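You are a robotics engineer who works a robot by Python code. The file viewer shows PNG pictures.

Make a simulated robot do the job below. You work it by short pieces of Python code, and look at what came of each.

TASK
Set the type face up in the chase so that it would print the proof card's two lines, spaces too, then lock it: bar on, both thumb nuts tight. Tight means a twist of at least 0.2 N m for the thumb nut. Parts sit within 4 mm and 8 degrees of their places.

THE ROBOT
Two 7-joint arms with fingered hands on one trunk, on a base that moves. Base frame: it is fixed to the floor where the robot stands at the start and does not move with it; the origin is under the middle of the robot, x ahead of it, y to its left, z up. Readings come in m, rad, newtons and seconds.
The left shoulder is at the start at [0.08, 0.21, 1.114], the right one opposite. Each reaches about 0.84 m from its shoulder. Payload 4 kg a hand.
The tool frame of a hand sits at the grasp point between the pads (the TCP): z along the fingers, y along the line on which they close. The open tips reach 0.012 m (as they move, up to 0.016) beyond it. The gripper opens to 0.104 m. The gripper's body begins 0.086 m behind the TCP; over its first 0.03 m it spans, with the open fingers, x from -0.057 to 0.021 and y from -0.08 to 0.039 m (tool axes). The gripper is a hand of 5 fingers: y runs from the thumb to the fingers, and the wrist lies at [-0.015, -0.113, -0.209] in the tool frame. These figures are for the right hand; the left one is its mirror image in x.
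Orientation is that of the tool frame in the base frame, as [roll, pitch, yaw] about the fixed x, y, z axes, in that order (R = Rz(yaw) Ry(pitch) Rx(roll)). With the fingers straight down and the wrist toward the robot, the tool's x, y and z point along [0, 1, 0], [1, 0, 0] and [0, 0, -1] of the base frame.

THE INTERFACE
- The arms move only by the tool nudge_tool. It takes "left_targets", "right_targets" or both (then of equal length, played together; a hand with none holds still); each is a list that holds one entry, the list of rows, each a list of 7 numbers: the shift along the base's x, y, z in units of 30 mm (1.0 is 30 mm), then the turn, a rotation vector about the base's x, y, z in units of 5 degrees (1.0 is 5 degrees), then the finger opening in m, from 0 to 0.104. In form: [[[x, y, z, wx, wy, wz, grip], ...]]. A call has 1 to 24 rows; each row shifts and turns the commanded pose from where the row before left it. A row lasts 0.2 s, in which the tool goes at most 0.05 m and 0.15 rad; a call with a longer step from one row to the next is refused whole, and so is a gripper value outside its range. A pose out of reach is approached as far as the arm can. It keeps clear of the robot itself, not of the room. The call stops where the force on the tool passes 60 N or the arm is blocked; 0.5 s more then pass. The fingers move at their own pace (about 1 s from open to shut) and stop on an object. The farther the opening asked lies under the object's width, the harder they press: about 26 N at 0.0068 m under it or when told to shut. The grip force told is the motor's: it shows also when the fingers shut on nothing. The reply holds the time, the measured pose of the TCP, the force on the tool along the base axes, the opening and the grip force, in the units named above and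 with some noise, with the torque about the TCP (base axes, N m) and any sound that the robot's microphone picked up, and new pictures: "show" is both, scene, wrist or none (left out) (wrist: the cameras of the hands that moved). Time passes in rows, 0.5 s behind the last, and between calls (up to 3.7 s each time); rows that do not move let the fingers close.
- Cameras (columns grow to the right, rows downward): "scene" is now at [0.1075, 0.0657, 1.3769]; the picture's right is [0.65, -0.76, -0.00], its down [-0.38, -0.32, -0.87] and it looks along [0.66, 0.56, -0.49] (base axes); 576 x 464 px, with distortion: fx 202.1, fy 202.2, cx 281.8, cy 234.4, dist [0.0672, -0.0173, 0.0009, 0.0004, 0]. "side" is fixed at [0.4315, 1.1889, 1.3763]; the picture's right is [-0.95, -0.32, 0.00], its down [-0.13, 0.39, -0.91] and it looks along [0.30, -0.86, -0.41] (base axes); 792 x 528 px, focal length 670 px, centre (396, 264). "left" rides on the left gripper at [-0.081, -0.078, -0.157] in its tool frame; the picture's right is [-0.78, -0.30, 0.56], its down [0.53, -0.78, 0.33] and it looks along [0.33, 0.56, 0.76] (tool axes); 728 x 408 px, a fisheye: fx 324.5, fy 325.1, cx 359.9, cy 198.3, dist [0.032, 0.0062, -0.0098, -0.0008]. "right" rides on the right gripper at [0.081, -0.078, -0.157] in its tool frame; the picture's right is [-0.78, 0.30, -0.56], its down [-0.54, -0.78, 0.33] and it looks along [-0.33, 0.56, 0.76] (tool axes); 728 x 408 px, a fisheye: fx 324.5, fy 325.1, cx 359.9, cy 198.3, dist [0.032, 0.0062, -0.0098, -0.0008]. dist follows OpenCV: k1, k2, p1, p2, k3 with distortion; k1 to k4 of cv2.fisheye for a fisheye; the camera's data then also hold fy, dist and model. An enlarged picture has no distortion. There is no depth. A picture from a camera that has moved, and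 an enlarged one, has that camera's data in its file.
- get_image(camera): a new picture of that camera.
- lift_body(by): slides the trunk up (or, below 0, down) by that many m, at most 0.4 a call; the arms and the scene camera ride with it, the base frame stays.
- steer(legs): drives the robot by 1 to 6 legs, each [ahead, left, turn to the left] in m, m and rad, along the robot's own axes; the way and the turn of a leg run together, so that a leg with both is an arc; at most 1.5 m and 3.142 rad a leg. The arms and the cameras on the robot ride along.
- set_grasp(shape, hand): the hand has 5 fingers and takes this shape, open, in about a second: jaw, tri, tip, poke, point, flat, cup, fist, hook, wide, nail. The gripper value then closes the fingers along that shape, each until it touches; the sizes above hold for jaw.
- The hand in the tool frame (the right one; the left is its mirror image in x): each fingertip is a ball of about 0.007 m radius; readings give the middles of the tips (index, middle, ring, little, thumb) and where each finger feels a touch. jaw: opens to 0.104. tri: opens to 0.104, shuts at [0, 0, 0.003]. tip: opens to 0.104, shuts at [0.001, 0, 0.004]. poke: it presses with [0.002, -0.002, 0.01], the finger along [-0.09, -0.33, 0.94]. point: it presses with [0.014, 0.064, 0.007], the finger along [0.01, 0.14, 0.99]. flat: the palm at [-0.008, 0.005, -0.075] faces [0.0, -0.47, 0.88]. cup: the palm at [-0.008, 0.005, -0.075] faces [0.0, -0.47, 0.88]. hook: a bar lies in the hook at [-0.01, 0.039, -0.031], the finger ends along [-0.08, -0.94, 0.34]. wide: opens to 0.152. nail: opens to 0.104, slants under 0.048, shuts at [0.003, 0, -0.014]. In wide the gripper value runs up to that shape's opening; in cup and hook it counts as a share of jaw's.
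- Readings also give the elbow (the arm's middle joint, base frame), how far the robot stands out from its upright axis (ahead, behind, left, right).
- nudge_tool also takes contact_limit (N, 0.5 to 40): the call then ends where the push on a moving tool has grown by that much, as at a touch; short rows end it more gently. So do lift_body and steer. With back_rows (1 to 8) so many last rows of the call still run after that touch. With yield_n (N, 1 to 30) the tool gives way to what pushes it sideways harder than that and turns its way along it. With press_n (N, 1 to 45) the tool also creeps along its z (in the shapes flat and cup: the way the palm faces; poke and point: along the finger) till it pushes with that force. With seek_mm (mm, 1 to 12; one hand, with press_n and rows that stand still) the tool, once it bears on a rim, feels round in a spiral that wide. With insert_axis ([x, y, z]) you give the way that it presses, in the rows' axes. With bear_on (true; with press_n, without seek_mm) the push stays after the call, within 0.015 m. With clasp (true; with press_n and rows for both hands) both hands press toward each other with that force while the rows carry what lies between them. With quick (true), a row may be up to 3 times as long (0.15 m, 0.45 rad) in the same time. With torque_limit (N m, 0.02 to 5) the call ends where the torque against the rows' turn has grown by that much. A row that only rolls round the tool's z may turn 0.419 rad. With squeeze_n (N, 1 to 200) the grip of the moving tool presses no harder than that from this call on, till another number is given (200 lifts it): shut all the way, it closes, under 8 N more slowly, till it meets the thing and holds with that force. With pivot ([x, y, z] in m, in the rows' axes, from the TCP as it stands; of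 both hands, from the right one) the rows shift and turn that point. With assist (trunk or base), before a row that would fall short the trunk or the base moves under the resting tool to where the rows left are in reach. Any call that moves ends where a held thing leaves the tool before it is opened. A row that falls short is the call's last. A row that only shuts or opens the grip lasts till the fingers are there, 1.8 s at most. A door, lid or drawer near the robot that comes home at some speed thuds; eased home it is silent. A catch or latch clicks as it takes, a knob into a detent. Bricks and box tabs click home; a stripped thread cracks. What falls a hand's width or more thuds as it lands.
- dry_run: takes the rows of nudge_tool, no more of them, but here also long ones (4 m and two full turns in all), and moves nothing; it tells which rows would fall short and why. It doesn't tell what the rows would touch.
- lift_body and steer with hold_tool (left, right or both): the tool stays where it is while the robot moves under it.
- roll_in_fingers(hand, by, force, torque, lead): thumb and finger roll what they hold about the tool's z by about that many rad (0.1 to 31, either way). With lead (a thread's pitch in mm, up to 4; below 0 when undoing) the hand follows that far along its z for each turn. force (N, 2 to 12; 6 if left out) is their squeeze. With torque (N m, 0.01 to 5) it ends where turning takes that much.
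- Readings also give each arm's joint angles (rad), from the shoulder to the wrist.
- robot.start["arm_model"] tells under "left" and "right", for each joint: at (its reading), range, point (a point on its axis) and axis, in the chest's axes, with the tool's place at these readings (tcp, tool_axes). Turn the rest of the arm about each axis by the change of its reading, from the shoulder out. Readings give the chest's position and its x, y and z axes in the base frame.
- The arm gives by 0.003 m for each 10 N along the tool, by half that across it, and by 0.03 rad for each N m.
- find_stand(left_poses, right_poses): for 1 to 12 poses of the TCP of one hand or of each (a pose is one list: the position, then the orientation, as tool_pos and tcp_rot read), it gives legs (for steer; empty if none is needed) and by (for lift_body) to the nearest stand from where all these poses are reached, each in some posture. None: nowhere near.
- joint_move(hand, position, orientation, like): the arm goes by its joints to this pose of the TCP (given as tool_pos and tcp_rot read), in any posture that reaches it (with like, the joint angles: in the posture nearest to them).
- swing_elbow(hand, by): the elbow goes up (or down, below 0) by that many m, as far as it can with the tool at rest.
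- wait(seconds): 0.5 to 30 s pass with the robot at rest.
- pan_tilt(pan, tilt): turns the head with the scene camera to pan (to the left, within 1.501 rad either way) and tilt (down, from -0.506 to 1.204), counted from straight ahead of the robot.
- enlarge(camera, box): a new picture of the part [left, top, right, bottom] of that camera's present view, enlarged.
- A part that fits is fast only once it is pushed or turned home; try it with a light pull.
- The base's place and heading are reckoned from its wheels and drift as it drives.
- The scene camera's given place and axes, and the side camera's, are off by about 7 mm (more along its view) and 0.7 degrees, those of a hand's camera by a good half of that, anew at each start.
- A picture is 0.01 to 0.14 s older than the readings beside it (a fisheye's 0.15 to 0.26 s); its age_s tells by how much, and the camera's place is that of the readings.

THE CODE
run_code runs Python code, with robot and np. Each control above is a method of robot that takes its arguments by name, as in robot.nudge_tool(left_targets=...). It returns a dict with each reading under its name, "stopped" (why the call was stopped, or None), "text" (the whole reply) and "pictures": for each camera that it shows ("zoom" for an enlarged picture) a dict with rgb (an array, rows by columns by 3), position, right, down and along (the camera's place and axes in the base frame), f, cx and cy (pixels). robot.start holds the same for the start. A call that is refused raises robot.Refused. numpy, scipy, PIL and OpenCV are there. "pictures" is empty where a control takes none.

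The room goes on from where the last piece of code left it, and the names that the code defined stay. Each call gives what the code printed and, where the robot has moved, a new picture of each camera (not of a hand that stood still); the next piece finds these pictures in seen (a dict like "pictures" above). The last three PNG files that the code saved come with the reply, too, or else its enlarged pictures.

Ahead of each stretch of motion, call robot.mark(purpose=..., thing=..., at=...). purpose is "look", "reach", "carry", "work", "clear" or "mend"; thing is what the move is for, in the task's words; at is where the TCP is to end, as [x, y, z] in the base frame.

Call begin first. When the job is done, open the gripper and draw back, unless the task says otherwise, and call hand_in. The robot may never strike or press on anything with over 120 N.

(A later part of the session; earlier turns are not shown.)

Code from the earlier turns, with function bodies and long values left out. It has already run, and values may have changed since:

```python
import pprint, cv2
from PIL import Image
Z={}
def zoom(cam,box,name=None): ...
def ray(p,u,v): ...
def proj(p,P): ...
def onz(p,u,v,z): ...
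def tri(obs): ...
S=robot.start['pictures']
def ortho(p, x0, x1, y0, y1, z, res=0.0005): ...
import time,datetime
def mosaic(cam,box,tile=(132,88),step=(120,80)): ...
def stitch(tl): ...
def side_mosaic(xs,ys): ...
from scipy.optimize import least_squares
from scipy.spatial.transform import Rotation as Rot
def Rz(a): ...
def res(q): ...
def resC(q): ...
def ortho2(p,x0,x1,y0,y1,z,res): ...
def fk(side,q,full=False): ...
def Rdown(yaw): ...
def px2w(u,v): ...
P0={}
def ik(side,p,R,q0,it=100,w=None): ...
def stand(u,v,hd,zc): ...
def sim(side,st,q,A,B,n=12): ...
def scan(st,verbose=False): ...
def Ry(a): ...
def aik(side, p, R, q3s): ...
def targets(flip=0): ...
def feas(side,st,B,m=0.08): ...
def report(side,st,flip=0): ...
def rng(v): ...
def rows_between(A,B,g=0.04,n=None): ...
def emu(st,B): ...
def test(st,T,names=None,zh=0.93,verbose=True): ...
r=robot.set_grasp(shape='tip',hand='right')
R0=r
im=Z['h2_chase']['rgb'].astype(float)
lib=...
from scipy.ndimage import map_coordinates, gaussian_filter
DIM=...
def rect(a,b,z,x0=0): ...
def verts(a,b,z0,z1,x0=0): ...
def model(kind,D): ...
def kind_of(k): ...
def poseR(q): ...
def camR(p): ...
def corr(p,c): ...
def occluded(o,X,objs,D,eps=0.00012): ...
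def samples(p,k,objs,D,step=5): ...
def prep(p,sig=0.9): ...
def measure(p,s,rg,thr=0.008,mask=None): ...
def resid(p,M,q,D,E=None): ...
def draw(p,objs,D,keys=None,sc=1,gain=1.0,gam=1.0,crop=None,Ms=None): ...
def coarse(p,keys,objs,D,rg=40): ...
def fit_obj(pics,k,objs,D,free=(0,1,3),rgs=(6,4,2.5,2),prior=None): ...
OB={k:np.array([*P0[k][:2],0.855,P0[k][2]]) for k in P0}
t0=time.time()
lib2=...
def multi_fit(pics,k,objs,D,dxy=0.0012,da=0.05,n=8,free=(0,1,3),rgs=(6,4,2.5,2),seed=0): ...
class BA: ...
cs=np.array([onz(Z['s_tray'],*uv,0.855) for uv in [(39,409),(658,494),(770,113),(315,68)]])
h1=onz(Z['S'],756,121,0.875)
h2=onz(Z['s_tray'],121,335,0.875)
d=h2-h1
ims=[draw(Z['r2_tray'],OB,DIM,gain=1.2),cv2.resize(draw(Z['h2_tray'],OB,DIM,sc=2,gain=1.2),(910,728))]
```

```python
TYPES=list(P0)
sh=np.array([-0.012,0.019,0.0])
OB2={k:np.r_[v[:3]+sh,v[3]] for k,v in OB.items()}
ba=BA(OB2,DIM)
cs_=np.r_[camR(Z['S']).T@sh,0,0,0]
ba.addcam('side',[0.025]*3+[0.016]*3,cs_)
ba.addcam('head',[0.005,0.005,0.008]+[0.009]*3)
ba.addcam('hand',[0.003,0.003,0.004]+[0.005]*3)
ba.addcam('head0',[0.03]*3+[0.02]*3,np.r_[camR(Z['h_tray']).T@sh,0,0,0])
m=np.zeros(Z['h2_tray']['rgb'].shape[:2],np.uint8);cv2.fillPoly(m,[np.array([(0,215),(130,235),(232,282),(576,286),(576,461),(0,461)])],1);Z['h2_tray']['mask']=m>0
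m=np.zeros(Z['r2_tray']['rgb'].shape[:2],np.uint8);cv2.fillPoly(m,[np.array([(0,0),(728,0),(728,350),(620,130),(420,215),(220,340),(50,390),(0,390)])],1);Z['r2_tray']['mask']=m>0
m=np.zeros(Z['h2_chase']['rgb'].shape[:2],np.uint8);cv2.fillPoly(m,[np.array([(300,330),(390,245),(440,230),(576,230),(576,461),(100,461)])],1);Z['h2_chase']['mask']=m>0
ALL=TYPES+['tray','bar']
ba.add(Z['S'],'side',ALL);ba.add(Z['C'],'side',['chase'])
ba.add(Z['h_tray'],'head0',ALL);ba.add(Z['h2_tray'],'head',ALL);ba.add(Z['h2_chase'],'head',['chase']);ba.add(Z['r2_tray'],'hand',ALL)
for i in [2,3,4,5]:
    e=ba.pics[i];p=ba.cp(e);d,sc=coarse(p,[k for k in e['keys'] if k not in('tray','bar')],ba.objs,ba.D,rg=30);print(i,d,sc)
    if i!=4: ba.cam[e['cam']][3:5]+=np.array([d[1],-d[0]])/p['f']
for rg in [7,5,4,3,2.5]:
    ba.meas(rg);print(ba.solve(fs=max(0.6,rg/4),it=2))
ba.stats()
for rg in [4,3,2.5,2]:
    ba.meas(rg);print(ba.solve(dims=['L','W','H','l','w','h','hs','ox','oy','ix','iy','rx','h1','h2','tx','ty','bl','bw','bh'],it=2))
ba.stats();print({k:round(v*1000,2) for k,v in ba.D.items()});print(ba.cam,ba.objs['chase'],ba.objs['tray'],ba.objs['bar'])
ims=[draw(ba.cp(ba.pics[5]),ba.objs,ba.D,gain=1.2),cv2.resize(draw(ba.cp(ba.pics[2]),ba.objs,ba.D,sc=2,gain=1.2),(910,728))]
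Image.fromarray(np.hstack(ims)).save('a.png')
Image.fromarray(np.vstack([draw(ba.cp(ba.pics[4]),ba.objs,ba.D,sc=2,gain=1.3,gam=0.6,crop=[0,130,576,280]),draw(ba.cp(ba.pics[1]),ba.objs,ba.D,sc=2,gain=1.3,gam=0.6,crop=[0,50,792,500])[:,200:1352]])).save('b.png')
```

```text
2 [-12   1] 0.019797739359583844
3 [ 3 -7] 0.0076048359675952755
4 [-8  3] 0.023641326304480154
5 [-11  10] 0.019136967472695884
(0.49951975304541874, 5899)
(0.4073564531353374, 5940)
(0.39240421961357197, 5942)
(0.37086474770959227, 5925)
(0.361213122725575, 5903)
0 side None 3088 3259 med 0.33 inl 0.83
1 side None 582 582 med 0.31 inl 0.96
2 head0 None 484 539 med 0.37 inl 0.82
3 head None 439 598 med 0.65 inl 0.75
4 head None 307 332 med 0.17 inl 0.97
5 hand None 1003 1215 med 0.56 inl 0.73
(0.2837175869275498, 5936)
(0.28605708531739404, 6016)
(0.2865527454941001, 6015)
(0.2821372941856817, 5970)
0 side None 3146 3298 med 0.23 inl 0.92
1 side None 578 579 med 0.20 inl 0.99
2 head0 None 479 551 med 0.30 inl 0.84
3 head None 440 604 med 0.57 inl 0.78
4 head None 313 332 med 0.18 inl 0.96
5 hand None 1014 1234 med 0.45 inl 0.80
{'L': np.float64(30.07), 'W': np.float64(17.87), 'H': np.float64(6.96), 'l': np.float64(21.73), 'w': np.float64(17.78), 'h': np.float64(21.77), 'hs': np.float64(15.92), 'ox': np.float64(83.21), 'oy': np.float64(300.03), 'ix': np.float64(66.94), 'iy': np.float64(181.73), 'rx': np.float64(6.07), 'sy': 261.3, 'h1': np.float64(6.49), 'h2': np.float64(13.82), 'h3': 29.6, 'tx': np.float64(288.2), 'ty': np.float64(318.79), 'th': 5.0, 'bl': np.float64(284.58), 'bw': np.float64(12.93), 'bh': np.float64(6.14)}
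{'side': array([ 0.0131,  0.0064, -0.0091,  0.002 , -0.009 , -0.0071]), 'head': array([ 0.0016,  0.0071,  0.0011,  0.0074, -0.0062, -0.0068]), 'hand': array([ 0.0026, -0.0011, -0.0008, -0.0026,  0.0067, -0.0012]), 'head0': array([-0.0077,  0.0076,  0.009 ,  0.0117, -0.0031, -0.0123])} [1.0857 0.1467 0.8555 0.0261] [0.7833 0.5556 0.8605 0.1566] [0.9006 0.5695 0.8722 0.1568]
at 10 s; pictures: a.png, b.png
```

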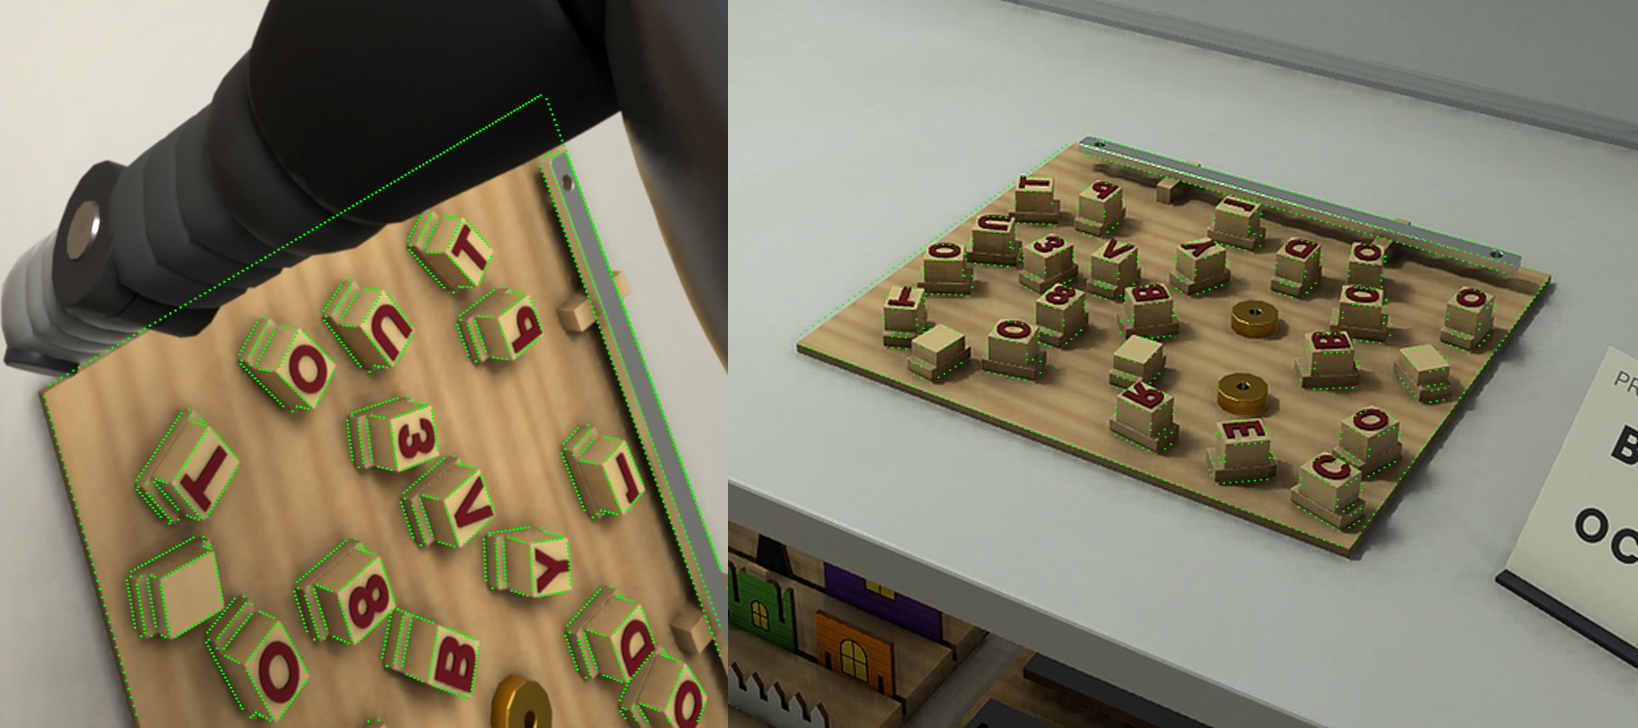

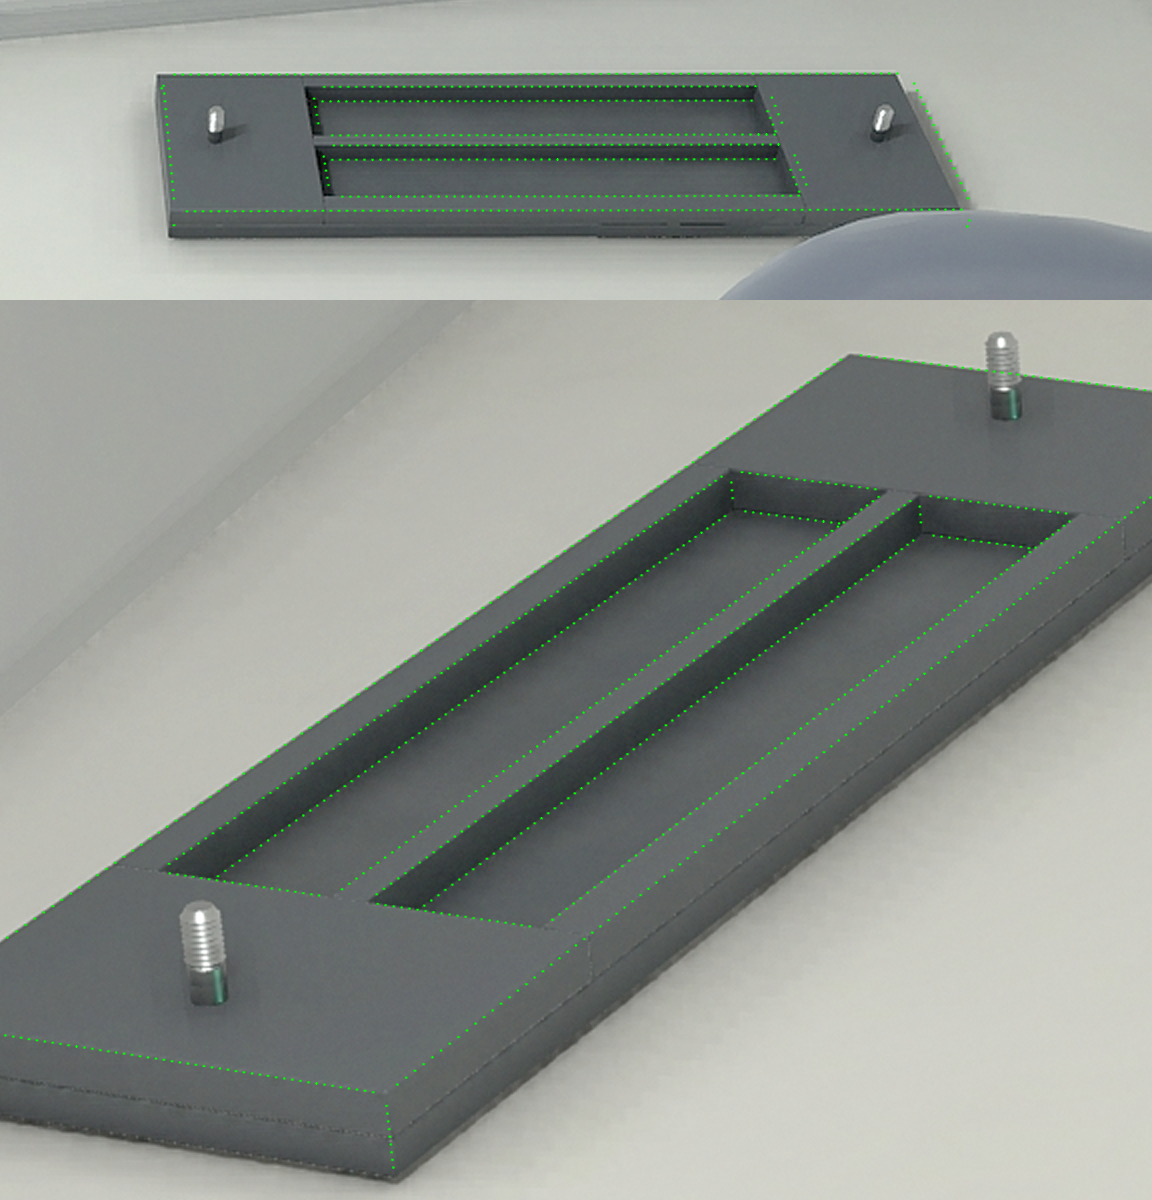

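```python
def prep(p,sig=0.9):
    if 'sm' not in p:
        im=p['rgb'].astype(np.float32);sm=np.stack([gaussian_filter(im[...,c],sig) for c in range(3)],-1)
        p['sm']=sm/(gaussian_filter(im.mean(-1),12)[...,None]+12)
        s=cv2.GaussianBlur(im,(0,0),1.0)
        p['red']=cv2.dilate(((s[...,0]>1.9*s[...,1]+4)).astype(np.uint8),np.ones((5,5),np.uint8))>0
        p['tan']=(s[...,0]>1.28*s[...,2]+2)&~p['red']
    if 'half' not in p: p['cx']-=0.5;p['cy']-=0.5;p['half']=True
    return p
for e in ba.pics: del e['p']['sm'];prep(e['p'])
ba.cam['head'][4]+=3/1212
DD=['L','W','H','l','w','h','hs','ox','oy','ix','iy','rx','h1','h2','tx','ty','bl','bw','bh']
ba.D['ty']=0.317
for rg in [6,5,4,3,2.5,2]:
    ba.meas(rg);print(ba.solve(dims=DD,it=2,fs=max(0.6,rg/3)))
ba.stats();print({k:float(round(v*1000,2)) for k,v in ba.D.items()});print(ba.cam,ba.objs['chase'],ba.objs['tray'],ba.objs['bar'])
def clear(k,objs,g=0.032,gone=()):
    q=objs[k];d=np.array([np.cos(q[3]),np.sin(q[3])]);out=[]
    for s in(1,-1):
        c=q[:2]+s*d*(g/2+0.0085);best=(9,'')
        for j in TYPES:
            if j==k or j in gone: continue
            l=np.abs((np.r_[c,0]-np.r_[objs[j][:2],0])@Rz(objs[j][3]))[:2]-[0.011,0.009]
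            best=min(best,(float(round((np.linalg.norm(np.maximum(l,0))-0.0085)*1000,1)),j))
        out.append(best)
    return out
for k in TYPES[:20]: print(k,ba.objs[k][:2],round(np.degrees(ba.objs[k][3]),1),clear(k,ba.objs))
```

```text
(0.3187217600569877, 6037)
(0.3196837596953225, 6038)
(0.3079067452613341, 6043)
(0.2960052013558201, 6034)
(0.2883890996278293, 6027)
(0.27366637327943316, 5968)
0 side None 3143 3297 med 0.23 inl 0.92
1 side None 580 582 med 0.20 inl 0.99
2 head0 None 489 550 med 0.32 inl 0.84
3 head None 442 608 med 0.56 inl 0.79
4 head None 321 332 med 0.20 inl 0.96
5 hand None 993 1235 med 0.37 inl 0.81
{'L': 30.21, 'W': 17.93, 'H': 7.03, 'l': 21.84, 'w': 17.85, 'h': 21.94, 'hs': 16.07, 'ox': 83.33, 'oy': 300.22, 'ix': 67.05, 'iy': 181.99, 'rx': 6.05, 'sy': 261.3, 'h1': 8.38, 'h2': 15.75, 'h3': 29.6, 'tx': 289.75, 'ty': 319.44, 'th': 5.0, 'bl': 285.91, 'bw': 12.99, 'bh': 6.16}
{'side': array([ 0.0129,  0.0067, -0.0106,  0.0019, -0.0095, -0.0073]), 'head': array([ 0.0011,  0.0069,  0.0005,  0.0076, -0.0027, -0.0072]), 'hand': array([ 0.0026, -0.001 , -0.0007, -0.003 ,  0.0056, -0.0017]), 'head0': array([-0.003 ,  0.0101,  0.004 ,  0.0129, -0.0063, -0.0113])} [1.0868 0.1471 0.8528 0.0263] [0.7853 0.5533 0.8578 0.1569] [0.903  0.5681 0.8697 0.157 ]
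1 [0.8663 0.577 ] -77.5 [(9, ''), (9, '')]
T1 [0.8085 0.6845] 127.0 [(9, ''), (-1.6, 'P')]
Y [0.8119 0.5634] 164.5 [(9, ''), (9, '')]
U [0.7557 0.6695] -58.1 [(2.7, '3'), (9, '')]
3 [0.7571 0.6296] 174.4 [(9, ''), (9, '')]
B1 [0.753  0.5549] -35.8 [(9, ''), (4.0, '8')]
B2 [0.7781 0.4549] -43.7 [(3.1, 'S1'), (9, '')]
T2 [0.6632 0.6499] -146.8 [(3.3, 'S3'), (9, '')]
R [0.675  0.4963] -89.1 [(6.9, 'E'), (9, '')]
E [0.6833 0.4434] -40.5 [(9, ''), (9, '')]
C [0.6854 0.3956] -95.8 [(9, ''), (1.2, 'E')]
O1 [0.8689 0.4902] 25.6 [(9, ''), (5.0, 'O3')]
O2 [0.8635 0.4219] 6.4 [(9, ''), (9, '')]
O3 [0.8283 0.4667] -61.6 [(9, ''), (9, '')]
O4 [0.7133 0.668 ] -52.1 [(9, ''), (9, '')]
O5 [0.677  0.5844] -68.4 [(9, ''), (-4.6, 'S3')]
O6 [0.7304 0.4022] -10.4 [(9, ''), (2.4, 'C')]
S1 [0.8054 0.4155] 56.9 [(9, ''), (9, '')]
S2 [0.7138 0.5311] 11.0 [(6.9, 'B1'), (9, '')]
S3 [0.6529 0.6159] 1.3 [(9, ''), (9, '')]
at 10 s; pictures: none, as the robot has not moved
```

```python
lib3=r'''
from scipy.interpolate import PchipInterpolator, CubicSpline
LOG=[];LAST=[None];CMD=[None]
def tcp(r=None):
    r=r or LAST[0];return np.array(r['right_tool_pos']),Rot.from_euler('xyz',r['right_tcp_rot']).as_matrix()
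def yaw_of(R,near=0):
    a=np.arctan2(R[1,1],R[0,1]);return a+2*np.pi*np.round((near-a)/2/np.pi)
def brief(r):
    p,R=tcp(r);tl=Rot.from_matrix(R@Rdown(yaw_of(R)).T).as_rotvec()
    print('t',r['t'],'stop',r['stopped'],'tcp',p,'yaw %.2f'%np.degrees(yaw_of(R)),'tilt',np.round(np.degrees(tl[:2]),2),'F',r['right_wrist_force'],'w',r['right_gripper_width'],'gf',r['right_gripper_force'],'elb',np.round(r['right_elbow'],2),'q',np.round(r['right_joint angles'],2),'ch',r['chest position'][2])
    known=('t:','left_','right_tool','right_tcp','right_wrist_force:','right_moment','right_gripper','right_shape','right_fingertips','right_joint','right_elbow','trunk','robot x','stands','chest','head')
    for l in r['text'].split('\n'):
        if not l.startswith(known): print('   >',l)
def smooth_path(W,vmax=0.048,wmax=0.14,r=0.03,ease=(0.35,0.3),dec=0.55):
    # W: waypoints (x,y,z,yaw); corners rounded; returns poses, one for each row
    W=np.array(W,float);sc=np.array([1,1,1,vmax/wmax]);pts=[W[0]]
    def ln(d): return max(np.linalg.norm(d[:3]),abs(d[3])*sc[3])
    rr=np.broadcast_to(r,(max(len(W)-2,1),))
    for i in range(1,len(W)-1):
        a=W[i-1]-W[i];b=W[i+1]-W[i]
        A=W[i]+a*min(0.5 if i>1 else 0.7,rr[i-1]/max(ln(a),1e-9));B=W[i]+b*min(0.5 if i<len(W)-2 else 0.7,rr[i-1]/max(ln(b),1e-9))
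        for t in np.linspace(0,1,12): pts.append((1-t)**2*A+2*t*(1-t)*W[i]+t*t*B)
    pts.append(W[-1]);pts=np.array(pts)
    s=np.r_[0,np.cumsum([ln(d)+1e-12 for d in np.diff(pts,axis=0)])];Lt=s[-1]
    for n in range(1,80):
        i=np.arange(n);v=np.minimum(1,np.minimum(ease[0]*1.6**i,ease[1]*(1/dec)**(n-1-i)))
        if v.sum()*vmax>=Lt: break
    ss=np.cumsum(v)/v.sum()*Lt
    return np.stack([np.interp(ss,s,pts[:,j]) for j in range(4)],1)
def to_rows(poses,grips,start=None):
    c=np.array(CMD[0] if start is None else start,float);rows=[];grips=np.broadcast_to(grips,(len(poses),))
    for X,g in zip(poses,grips):
        d=X-c;rows.append([float(v) for v in [*(d[:3]/0.03),0,0,np.degrees(d[3])/5,g]]);c=X
    return rows
def run(poses,grips,show='none',say=True,**kw):
    poses=np.atleast_2d(np.array(poses,float));rows=to_rows(poses,grips)
    n=len(rows);parts=[rows] if n<=24 else [rows[:n//2],rows[n//2:]];i=0
    for part in parts:
        r=robot.nudge_tool(right_targets=[part],show=show,**kw);LAST[0]=r;i+=len(part)
        if r['stopped']:
            p,R=tcp(r);CMD[0]=np.r_[p,yaw_of(R,poses[i-1][3])];break
        CMD[0]=poses[i-1].copy()
    LOG.append(dict(cmd=CMD[0].copy(),r={k:v for k,v in r.items() if k!='pictures'}))
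    if say: brief(r)
    return r
def dry(poses,start=None):
    rows=to_rows(poses,0.03,start)
    if len(rows)>24: rows=to_rows(np.array(poses)[::-2][::-1],0.03,start)
    return robot.dry_run(right_targets=[rows])['text'].split('\nright finger')[0]
'''
open('lib3.py','w').write(lib3);exec(lib3)
LAST[0]=R0;p_,R_=tcp();CMD[0]=np.r_[p_,yaw_of(R_)];brief(R0)
q=ba.objs['B2'];tg=np.r_[q[:2],0.918,q[3]]
ps=smooth_path([CMD[0],tg+[0,0,0.05,0],tg]);print(len(ps),dry(ps))
robot.mark(purpose='reach',thing='type B',at=[float(q[0]),float(q[1]),0.88])
r=run(ps,0.034);print(r['right_fingertips'],CMD[0])
```

```text
t 9.9 stop None tcp [0.5449 0.8039 1.1259] yaw 55.02 tilt [-0.15  0.04] F [0.0, -0.1, 0.0] w 0.1034 gf 0.1 elb [0.57 0.52 1.11] q [-0.26  1.23 -0.49  1.32  0.14 -1.92  0.66] ch 1.2268
16 every row is in reach
t 14.3 stop None tcp [0.7797 0.4542 0.9206] yaw -43.93 tilt [0.18 0.19] F [-0.6, -1.2, -0.1] w 0.033 gf 0.0 elb [0.77 0.25 1.24] q [ 0.94  1.59 -1.97  1.77  1.17 -1.72  2.61] ch 1.2315
   > right joints allow a turn about the tool's z of: [0.698, -0.873]
[[-0.0005, 0.0223, 0.0039], [-0.0085, -0.0032, -0.0469], [-0.0254, -0.007, -0.0547], [-0.0361, -0.0076, -0.0629], [0.0002, -0.025, 0.003]] [ 0.7781  0.4549  0.918  -0.7636]
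at 14 s; pictures: scene, right, side
```

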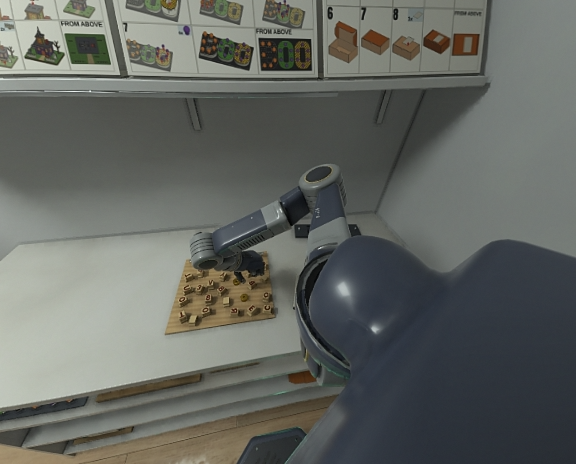

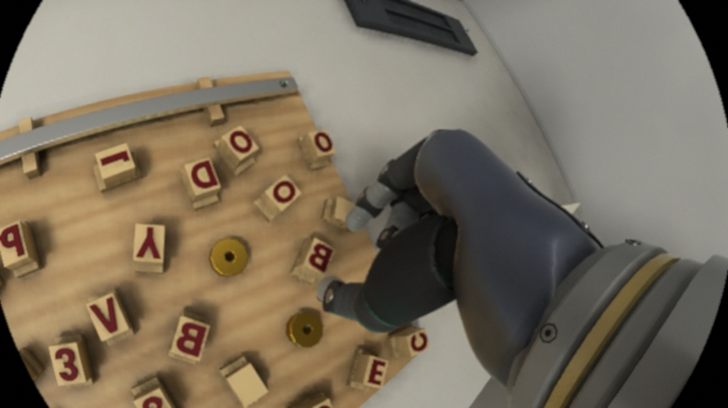

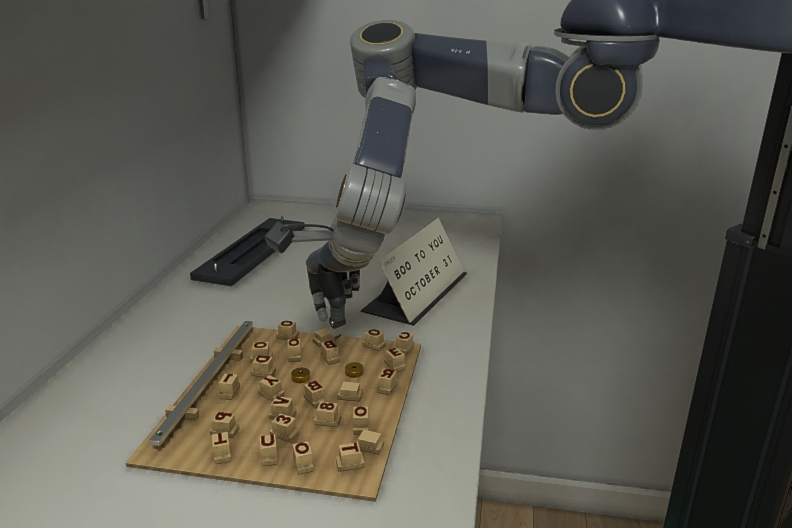

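```python
R1=r
zoom('right',[270,170,400,330],'r3_tip');zoom('right',[60,60,360,400],'r3_tray');zoom('right',[335,0,490,70],'r3_chase')
zoom('side',[265,280,397,368],'s3_tip');zoom('scene',[200,245,296,322],'h3_tip');zoom('scene',[160,260,256,337],'h3_tray')
def tips_world(r):
    p,R=tcp(r);f=np.array(r['right_fingertips']);return p+f[[0,4]]@R.T
def circ(im,p,X,rad,sc=1,col=(255,0,0)):
    for x,rd in zip(X,rad):
        d=x-p['position'];d/=np.linalg.norm(d);a=np.cross(d,[0,0,1]);a/=np.linalg.norm(a);b=np.cross(d,a)
        t=np.linspace(0,2*np.pi,40)[:,None]
        for u,v in (proj(p,x+rd*(np.cos(t)*a+np.sin(t)*b))+.5)*sc-.5: cv2.circle(im,(int(u*16),int(v*16)),12,col,-1,cv2.LINE_AA,4)
    return im
def view(p,cam,r=None,sc=1,keys=None,objs=None,**kw):
    pc=corr(prep(p),ba.cam[cam]) if cam else p;im=draw(pc,objs or ba.objs,ba.D,keys=keys,sc=sc,**kw)
    if r is not None: circ(im,pc,tips_world(r),[0.007,0.008],sc)
    return im
Image.fromarray(view(Z['r3_tip'],'hand',R1,gain=1.2)).save('a.png')
Image.fromarray(view(Z['s3_tip'],'side',R1,sc=2,gain=1.5)[:,200:1300]).save('b.png')
Image.fromarray(view(Z['h3_tip'],'head',R1,sc=2,gain=1.5)).save('c.png')
for k in ['r3_tip','r3_tray','r3_chase']: print(Z[k]['f'],Z[k]['rgb'].shape,Z[k]['along'])
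```

```text
1383.3 (728, 728, 3) [ 0.1662 -0.6229 -0.7644]
431.9 (728, 728, 3) [ 0.1662 -0.6229 -0.7644]
1285.1 (728, 728, 3) [ 0.1662 -0.6229 -0.7644]
at 14 s; pictures: a.png, b.png, c.png
```

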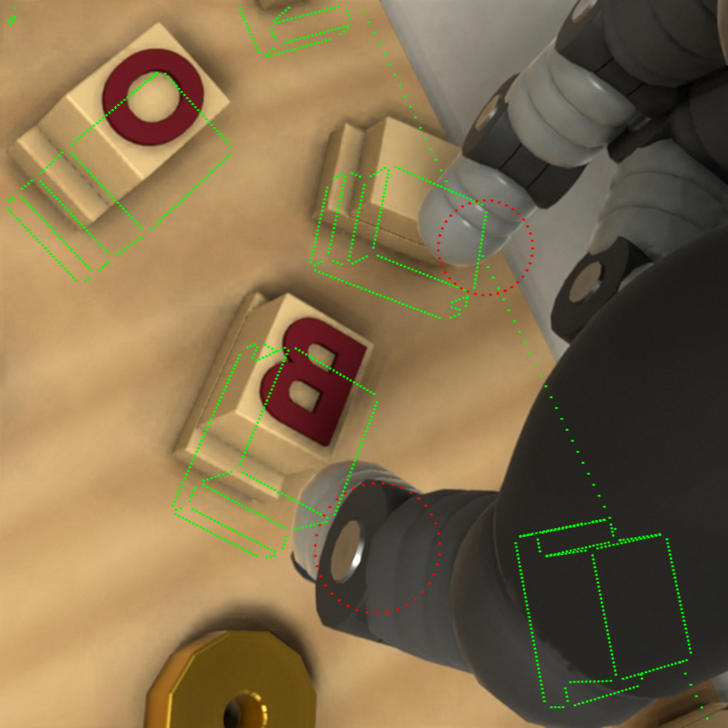

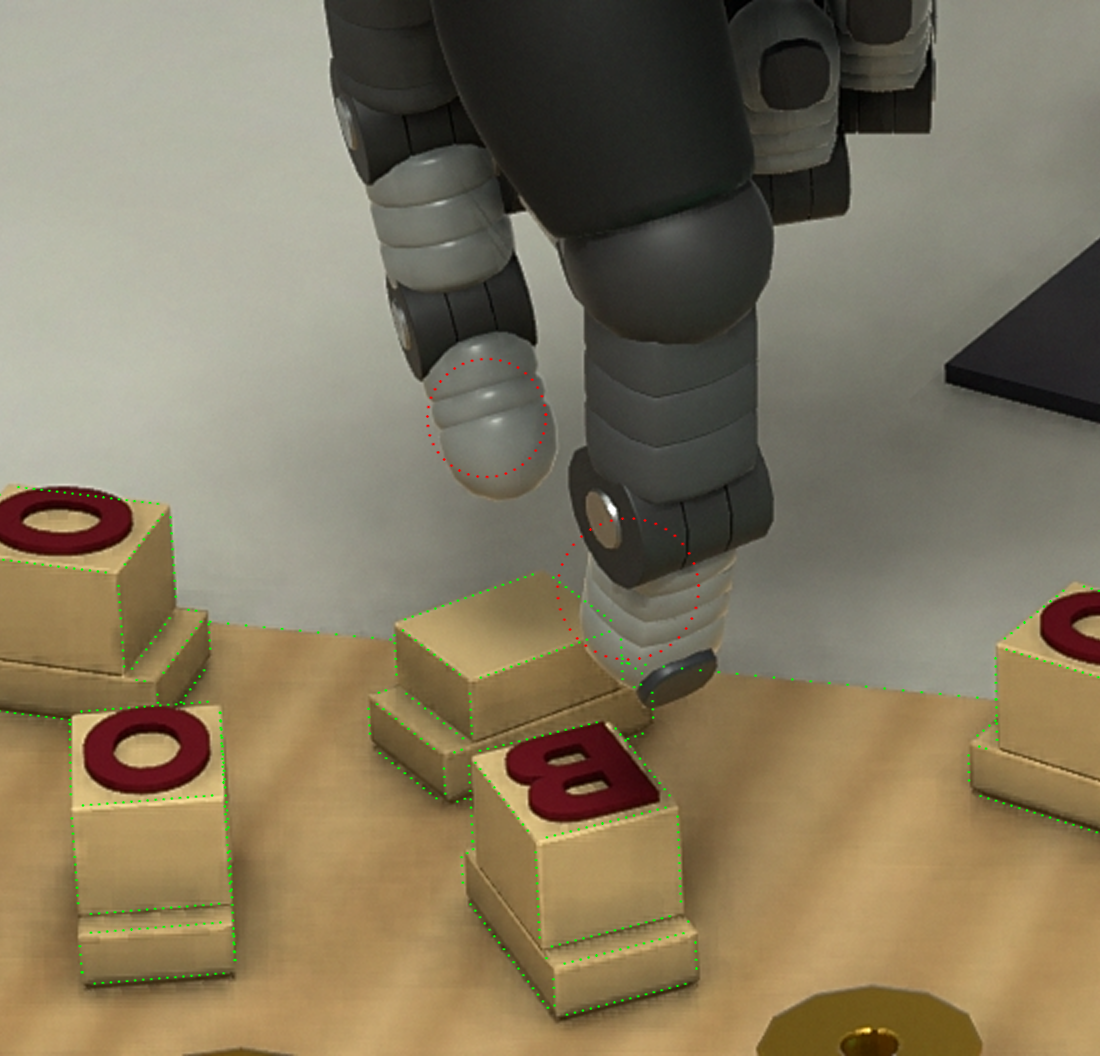

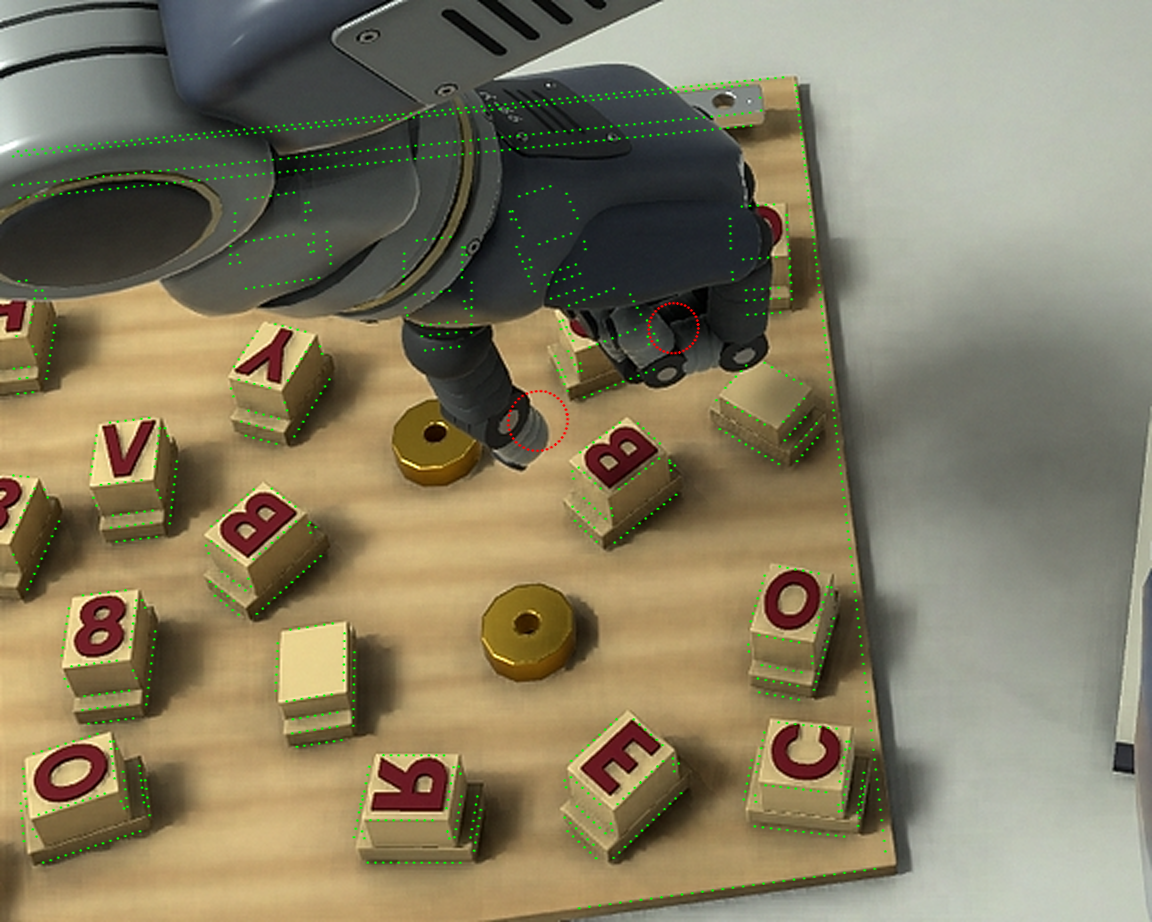

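```python
for rr,pp in [(robot.start,S['right']),(R0,Z['r2_tray']),(R1,Z['r3_tip'])]:
    p_,R_=tcp(rr);print((pp['position']-p_)@R_,np.round(R_.T@camR(pp),4).ravel())
def nontan_mask(p,polys):
    m=np.zeros(p['rgb'].shape[:2],np.uint8)
    for P in polys: cv2.fillPoly(m,[np.array(P)],1)
    p['mask']=m>0
nontan_mask(Z['r3_tip'],[[(560,0),(728,0),(728,728),(540,728),(430,650),(310,625),(285,540),(300,470),(350,455),(430,485),(495,485),(545,370),(545,300),(460,275),(410,225),(470,110)]])
nontan_mask(Z['h3_tip'],[[(0,0),(340,0),(385,100),(385,190),(320,195),(280,165),(275,238),(245,235),(200,170),(0,150)]])
ba.add(Z['r3_tip'],'hand',['B2','O3','S1'],grp='g3');ba.add(Z['r3_tray'],'hand',TYPES+['tray','bar'],grp='g3');ba.add(Z['r3_chase'],'hand',['chase'],grp='g3')
ba.add(Z['h3_tip'],'head',TYPES+['tray'],grp='h3');ba.add(Z['h3_tray'],'head',TYPES+['tray'],grp='h3')
ba.pics[5]['grp']='g2';ba.loc['g2']=np.zeros(6)
for i in (3,4): ba.pics[i]['grp']='h2';ba.loc['h2']=np.zeros(6)
def pt_obs(p,cam,grp,X,uv,sd):
    def fn(ob,cams,loc,D):
        c=cams[cam]+(loc[grp] if grp else 0);pc=corr(p,c);dist=np.linalg.norm(X-pc['position'])
        return (proj(pc,X)[0]-uv)*dist/p['f']/sd
    return fn
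tw=tips_world(R1)
ba.extra=[pt_obs(Z['r3_tip'],'hand','g3',tw[0],(464,220),0.0006),pt_obs(Z['r3_tip'],'hand','g3',tw[1],(357,526),0.0008),
 pt_obs(Z['s3_tip'],'side',None,tw[0],(348.75,219.25),0.0007),pt_obs(Z['s3_tip'],'side',None,tw[1],(425.75,310.75),0.001),pt_obs(Z['h3_tip'],'head','h3',tw[1],(260.3,218.8),0.0012)]
# point matches to pull the new views in first
def top(k,ob): return ob[k][:3]+[0,0,0.0235]
def obj_obs(p,cam,grp,k,uv):
    def fn(ob,cams,loc,D):
        pc=corr(p,cams[cam]+loc[grp]);X=top(k,ob);return (proj(pc,X)[0]-uv)*np.linalg.norm(X-pc['position'])/p['f']/0.0003
    return fn
tmp=[obj_obs(seen['right'],'hand','g3',k,uv) for k,uv in [('O3',(284,191)),('O1',(240,141)),('O2',(322,142))]]
sv=[e.get('M') for e in ba.pics]
ba.meas(2.5)
for e in ba.pics[6:]: e['M']=[]
ba.extra+=tmp;print(ba.solve(it=3));ba.extra=ba.extra[:5]
print(ba.cam,ba.loc)
Image.fromarray(np.hstack([draw(ba.cp(ba.pics[i]),ba.objs,ba.D,gain=1.2) for i in (6,7)])).save('a.png')
Image.fromarray(np.hstack([draw(ba.cp(ba.pics[8]),ba.objs,ba.D,gain=1.2,gam=.7)[:461],draw(ba.cp(ba.pics[10]),ba.objs,ba.D,gain=1.2)])).save('b.png')
```

```text
[ 0.0838 -0.0776 -0.1572] [-0.7763 -0.5341 -0.3347  0.2953 -0.7773  0.5556 -0.5569  0.3324  0.7611]
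[ 0.0842 -0.0774 -0.1568] [-0.7761 -0.5342 -0.3351  0.2952 -0.7773  0.5556 -0.5573  0.3322  0.761 ]
[ 0.0808 -0.0786 -0.1553] [-0.7765 -0.5347 -0.3333  0.2966 -0.7769  0.5553 -0.5559  0.3324  0.7619]
(0.28214781264483857, 6036)
{'side': array([ 0.0111,  0.0044, -0.0056,  0.0019, -0.0104, -0.0076]), 'head': array([ 0.0052,  0.0043,  0.0039,  0.0084, -0.0028, -0.0072]), 'hand': array([ 0.0059,  0.003 ,  0.0007, -0.0027,  0.0056, -0.0024]), 'head0': array([ 0.0034,  0.01  ,  0.0042,  0.013 , -0.0068, -0.0119])} {'g3': array([-0.0001,  0.    , -0.0001, -0.0001,  0.0002, -0.    ]), 'h3': array([-0.    , -0.0001,  0.    ,  0.0007, -0.0001,  0.0002]), 'g2': array([ 0.0003,  0.0001,  0.0001, -0.0004,  0.0007, -0.0004]), 'h2': array([ 0.0001,  0.0001,  0.    , -0.0003, -0.    , -0.0005])}
at 14 s; pictures: a.png, b.png
```

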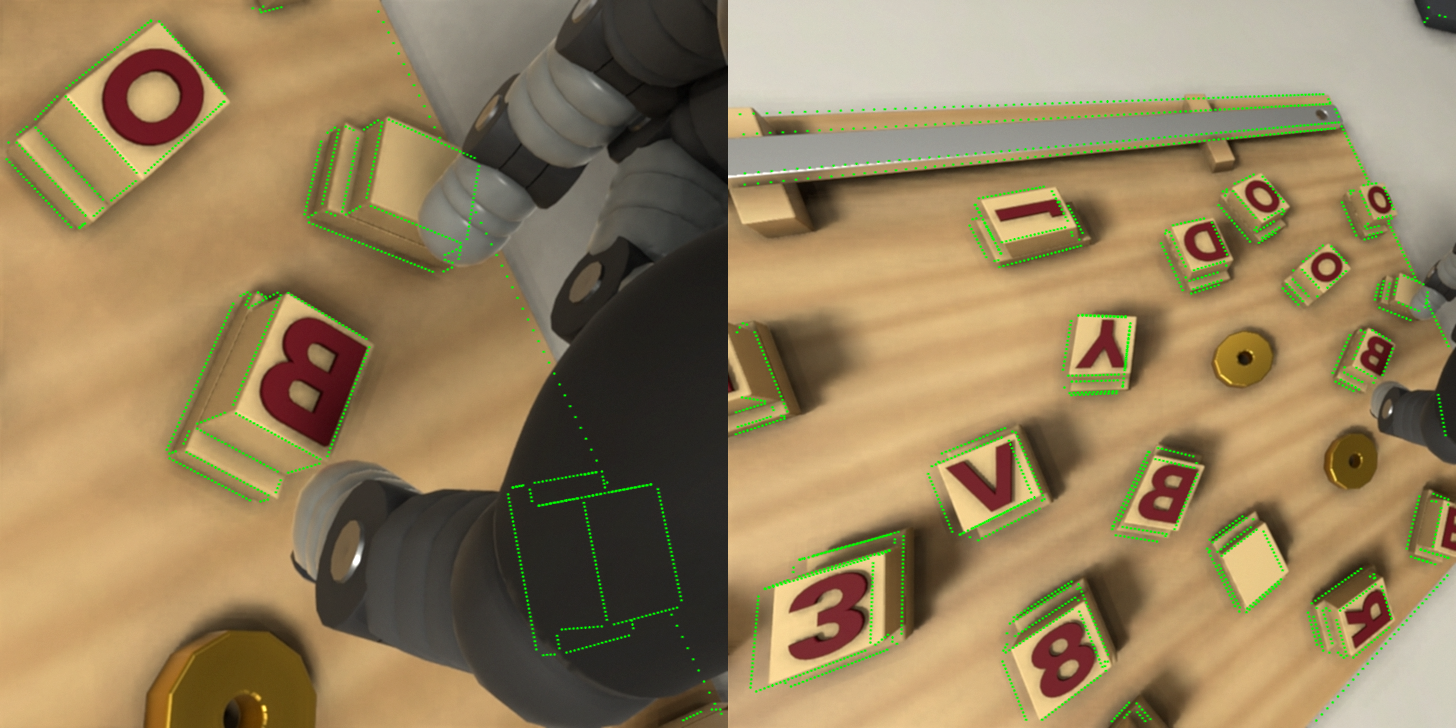

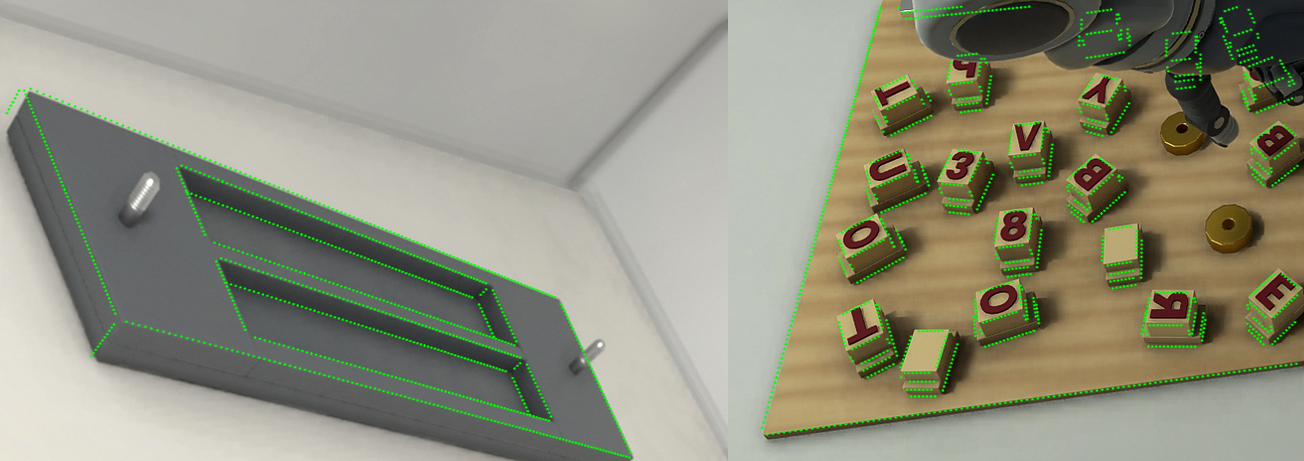

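```python
for i in range(4):
    w=robot.wait(seconds=0.5);g=robot.get_image(camera='right')['pictures']['right']
    p_,R_=tcp(w);print(w['t'],p_,w['right_tcp_rot'],g['position'],g['along'],(g['position']-p_)@R_,w['right_fingertips'][0],w['right_fingertips'][4],w['chest position'],w['right_wrist_force'],[k for k in w if 'mean' in k])
print(w['text'][-400:])
nontan_mask(Z['h3_tray'],[[(170,0),(576,0),(576,110),(515,100),(515,150),(480,150),(435,80),(190,60)]])
for rg in [7,6,5,4,3,2.5,2]:
    ba.meas(rg);print(ba.solve(dims=DD if rg<5 else (),it=2,fs=max(0.6,rg/3)))
ba.stats();print({k:float(round(v*1000,2)) for k,v in ba.D.items()});print(ba.cam,ba.loc,ba.objs['chase'],ba.objs['tray'],ba.objs['bar'],ba.objs['B2']);print(ba.pr[-10:])
```

```text
14.8 [0.7797 0.4542 0.9207] [-3.137, -0.001, 0.804] [0.7797 0.5664 1.0764] [ 0.1662 -0.6229 -0.7644] [ 0.081  -0.0786 -0.1553] [-0.0005, 0.0223, 0.0039] [0.0002, -0.025, 0.003] [0.252, 0.3217, 1.2315] [-0.3, 0.3, -0.2] ['left_mean force', 'right_mean force']
15.3 [0.7797 0.4541 0.9207] [-3.137, 0.0, 0.804] [0.7797 0.5663 1.0763] [ 0.1661 -0.6229 -0.7644] [ 0.0808 -0.0786 -0.1552] [-0.0005, 0.0223, 0.0039] [0.0002, -0.025, 0.003] [0.252, 0.3217, 1.2315] [0.0, -0.3, 0.1] ['left_mean force', 'right_mean force']
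15.8 [0.7797 0.4541 0.9207] [-3.137, 0.0, 0.804] [0.7797 0.5663 1.0763] [ 0.1661 -0.6228 -0.7645] [ 0.0808 -0.0786 -0.1552] [-0.0005, 0.0223, 0.0039] [0.0002, -0.025, 0.003] [0.252, 0.3217, 1.2315] [0.6, -0.4, -0.4] ['left_mean force', 'right_mean force']
16.3 [0.7797 0.4541 0.9207] [-3.137, 0.0, 0.804] [0.7797 0.5663 1.0763] [ 0.1661 -0.6229 -0.7645] [ 0.0808 -0.0786 -0.1552] [-0.0005, 0.0223, 0.0039] [0.0002, -0.025, 0.003] [0.252, 0.3217, 1.2315] [-0.2, 0.1, -0.5] ['left_mean force', 'right_mean force']
right_joint angles: [0.935, 1.587, -1.97, 1.766, 1.169, -1.724, 2.609]
right_elbow: [0.7721, 0.2541, 1.2437]
trunk travel left (down, up): [-0.603, 0.237]
robot x, y, heading: [0.2507, 0.3218, 0.959]
stands out: [0.468, 0.27, 0.552, 0.535]
chest position: [0.252, 0.3217, 1.2315]
chest axes: [[0.5737, 0.819, -0.0018], [-0.819, 0.5737, -0.0004], [0.0007, 0.0017, 1.0]]
head pan, tilt: [-0.949, 0.721]
(0.4175942030185862, 9304)
(0.39064404898768923, 9366)
(0.3674152378586384, 9372)
(0.3156770228786902, 9354)
(0.29282570681524417, 9324)
(0.28392115442714233, 9266)
(0.26916972596165767, 9182)
0 side None 3152 3302 med 0.28 inl 0.88
1 side None 578 579 med 0.23 inl 0.99
2 head0 None 481 545 med 0.30 inl 0.92
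3 head h2 441 576 med 0.40 inl 0.84
4 head h2 320 331 med 0.27 inl 0.98
5 hand g2 1001 1234 med 0.32 inl 0.85
6 hand g3 342 394 med 0.33 inl 0.84
7 hand g3 1216 1302 med 0.22 inl 0.91
8 hand g3 544 546 med 0.18 inl 0.97
9 head h3 485 609 med 0.26 inl 0.89
10 head h3 622 690 med 0.24 inl 0.91
{'L': 30.21, 'W': 17.87, 'H': 7.41, 'l': 21.96, 'w': 17.94, 'h': 22.48, 'hs': 16.48, 'ox': 83.92, 'oy': 301.85, 'ix': 67.44, 'iy': 182.97, 'rx': 6.15, 'sy': 261.3, 'h1': 7.25, 'h2': 14.65, 'h3': 29.6, 'tx': 291.17, 'ty': 321.04, 'th': 5.0, 'bl': 287.0, 'bw': 13.07, 'bh': 6.18}
{'side': array([ 0.0128,  0.0036, -0.0078,  0.0016, -0.0119, -0.0079]), 'head': array([ 0.0038,  0.0043,  0.001 ,  0.0084,  0.001 , -0.0069]), 'hand': array([ 0.006 ,  0.0023, -0.001 , -0.0031,  0.0038, -0.0031]), 'head0': array([ 0.0034,  0.0077, -0.003 ,  0.0102, -0.0064, -0.0118])} {'g3': array([-0.    ,  0.0001, -0.0001, -0.0002, -0.0003,  0.0002]), 'h3': array([ 0.0001,  0.    ,  0.0001, -0.0001,  0.0001,  0.0008]), 'g2': array([ 0.0002, -0.0001,  0.0001, -0.0003,  0.0009, -0.0007]), 'h2': array([-0.    ,  0.    , -0.0001,  0.0005, -0.    , -0.0011])} [1.0955 0.1384 0.8519 0.0284] [0.7902 0.5478 0.8569 0.1592] [0.9082 0.5633 0.8691 0.1593] [ 0.7823  0.4505  0.8569 -0.7639]
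[ 0.1772  0.9138 -0.6268 -1.1889  1.0814  0.5531 -0.6859 -0.7915 -0.7366 -1.2618]
at 16 s; pictures: scene, side
```

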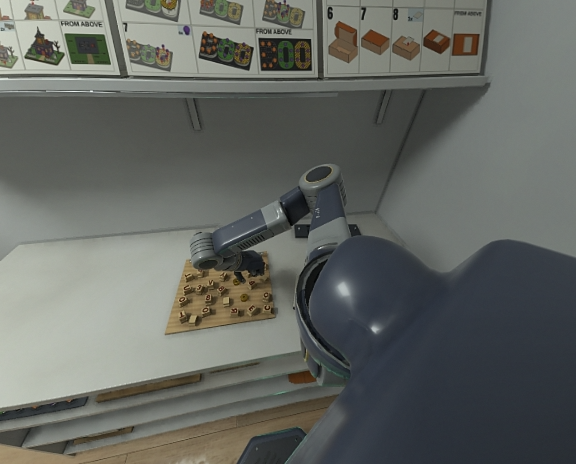

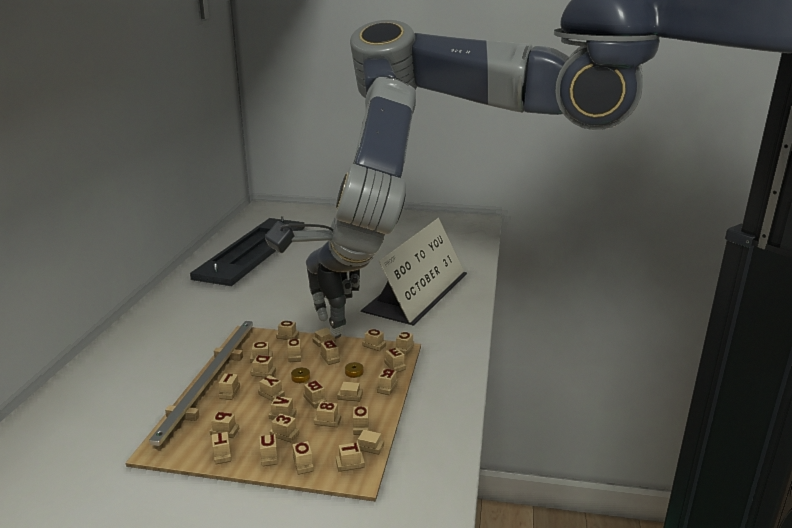

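```python
ba.D.update(L=0.030,oy=0.300)
DD2=[d for d in DD if d not in('oy',)]
for rg in [2.5,2]:
    ba.meas(rg);print(ba.solve(dims=DD2,it=2,fs=0.6))
print({k:float(round(v*1000,2)) for k,v in ba.D.items()});print(ba.cam,ba.objs['chase'],ba.objs['B2']);print(ba.pr[-10:])
LAST[0]=w
q=ba.objs['B2'];p_,R_=tcp()
want=np.r_[q[:2],q[2]+0.0004+0.0175+0.0035,q[3]];tg=CMD[0]+want-np.r_[p_,yaw_of(R_)]
mid=tg.copy();mid[2]=CMD[0][2]-0.012
ps=smooth_path([CMD[0],mid,tg],vmax=0.02,r=0.006);print(ps)
robot.mark(purpose='reach',thing='type B',at=[float(x) for x in want[:3]])
r=run(list(ps)+[tg],[0.034]*len(ps)+[0.0],squeeze_n=8);print(want,r['right_fingertips'])
zoom('right',[290,170,400,290],'r4');zoom('side',[265,290,397,378],'s4')
Image.fromarray(view(Z['r4'],'hand',r,keys=['B2'],gain=1.2)).save('a.png')
Image.fromarray(view(Z['s4'],'side',r,keys=['B2'],gain=1.5)).save('b.png')
```

```text
(0.264797024904286, 9250)
(0.2589865854837073, 9187)
{'L': 30.11, 'W': 17.82, 'H': 7.39, 'l': 21.89, 'w': 17.87, 'h': 22.41, 'hs': 16.42, 'ox': 83.61, 'oy': 300.0, 'ix': 67.17, 'iy': 182.01, 'rx': 6.13, 'sy': 261.3, 'h1': 7.44, 'h2': 14.81, 'h3': 29.6, 'tx': 290.22, 'ty': 319.82, 'th': 5.0, 'bl': 285.93, 'bw': 13.03, 'bh': 6.15}
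{'side': array([ 0.0136,  0.0034, -0.0051,  0.0012, -0.0131, -0.0083]), 'head': array([ 0.0039,  0.005 ,  0.0034,  0.0087, -0.0004, -0.0073]), 'hand': array([ 0.0064,  0.003 , -0.0007, -0.0026,  0.0029, -0.0037]), 'head0': array([ 0.004 ,  0.0077, -0.    ,  0.0104, -0.0072, -0.0124])} [1.0941 0.1408 0.8525 0.0289] [ 0.782   0.4509  0.8575 -0.7629]
[ 0.1954  0.3809 -0.6891 -1.5957  0.9174  0.6879 -0.8034 -0.6156 -0.4195 -1.2709]
[[ 0.7792  0.4535  0.9127 -0.7619]
 [ 0.7803  0.4519  0.904  -0.7599]
 [ 0.7804  0.4517  0.8897 -0.7597]
 [ 0.7804  0.4517  0.881  -0.7597]
 [ 0.7804  0.4517  0.8762 -0.7597]]
t 19.2 stop None tcp [0.7805 0.4497 0.8773] yaw -43.25 tilt [0.18 0.11] F [-0.5, 0.1, 0.6] w 0.0177 gf 8.5 elb [0.77 0.26 1.22] q [ 0.92  1.5  -2.06  1.72  1.08 -1.66  2.63] ch 1.2332
   > right_touch: [[-0.0003, 0.0125, 0.0036], -, -, -, [-0.0005, -0.01, 0.0032]]
   > right joints allow a turn about the tool's z of: [0.698, -1.222]
[ 0.782   0.4509  0.8789 -0.7629] [[-0.0003, 0.0157, 0.0042], [-0.0074, -0.0026, -0.0528], [-0.0249, -0.0073, -0.0614], [-0.0358, -0.0067, -0.0667], [-0.0001, -0.016, 0.0032]]
at 19 s; pictures: scene, right, side, a.png, b.png
```

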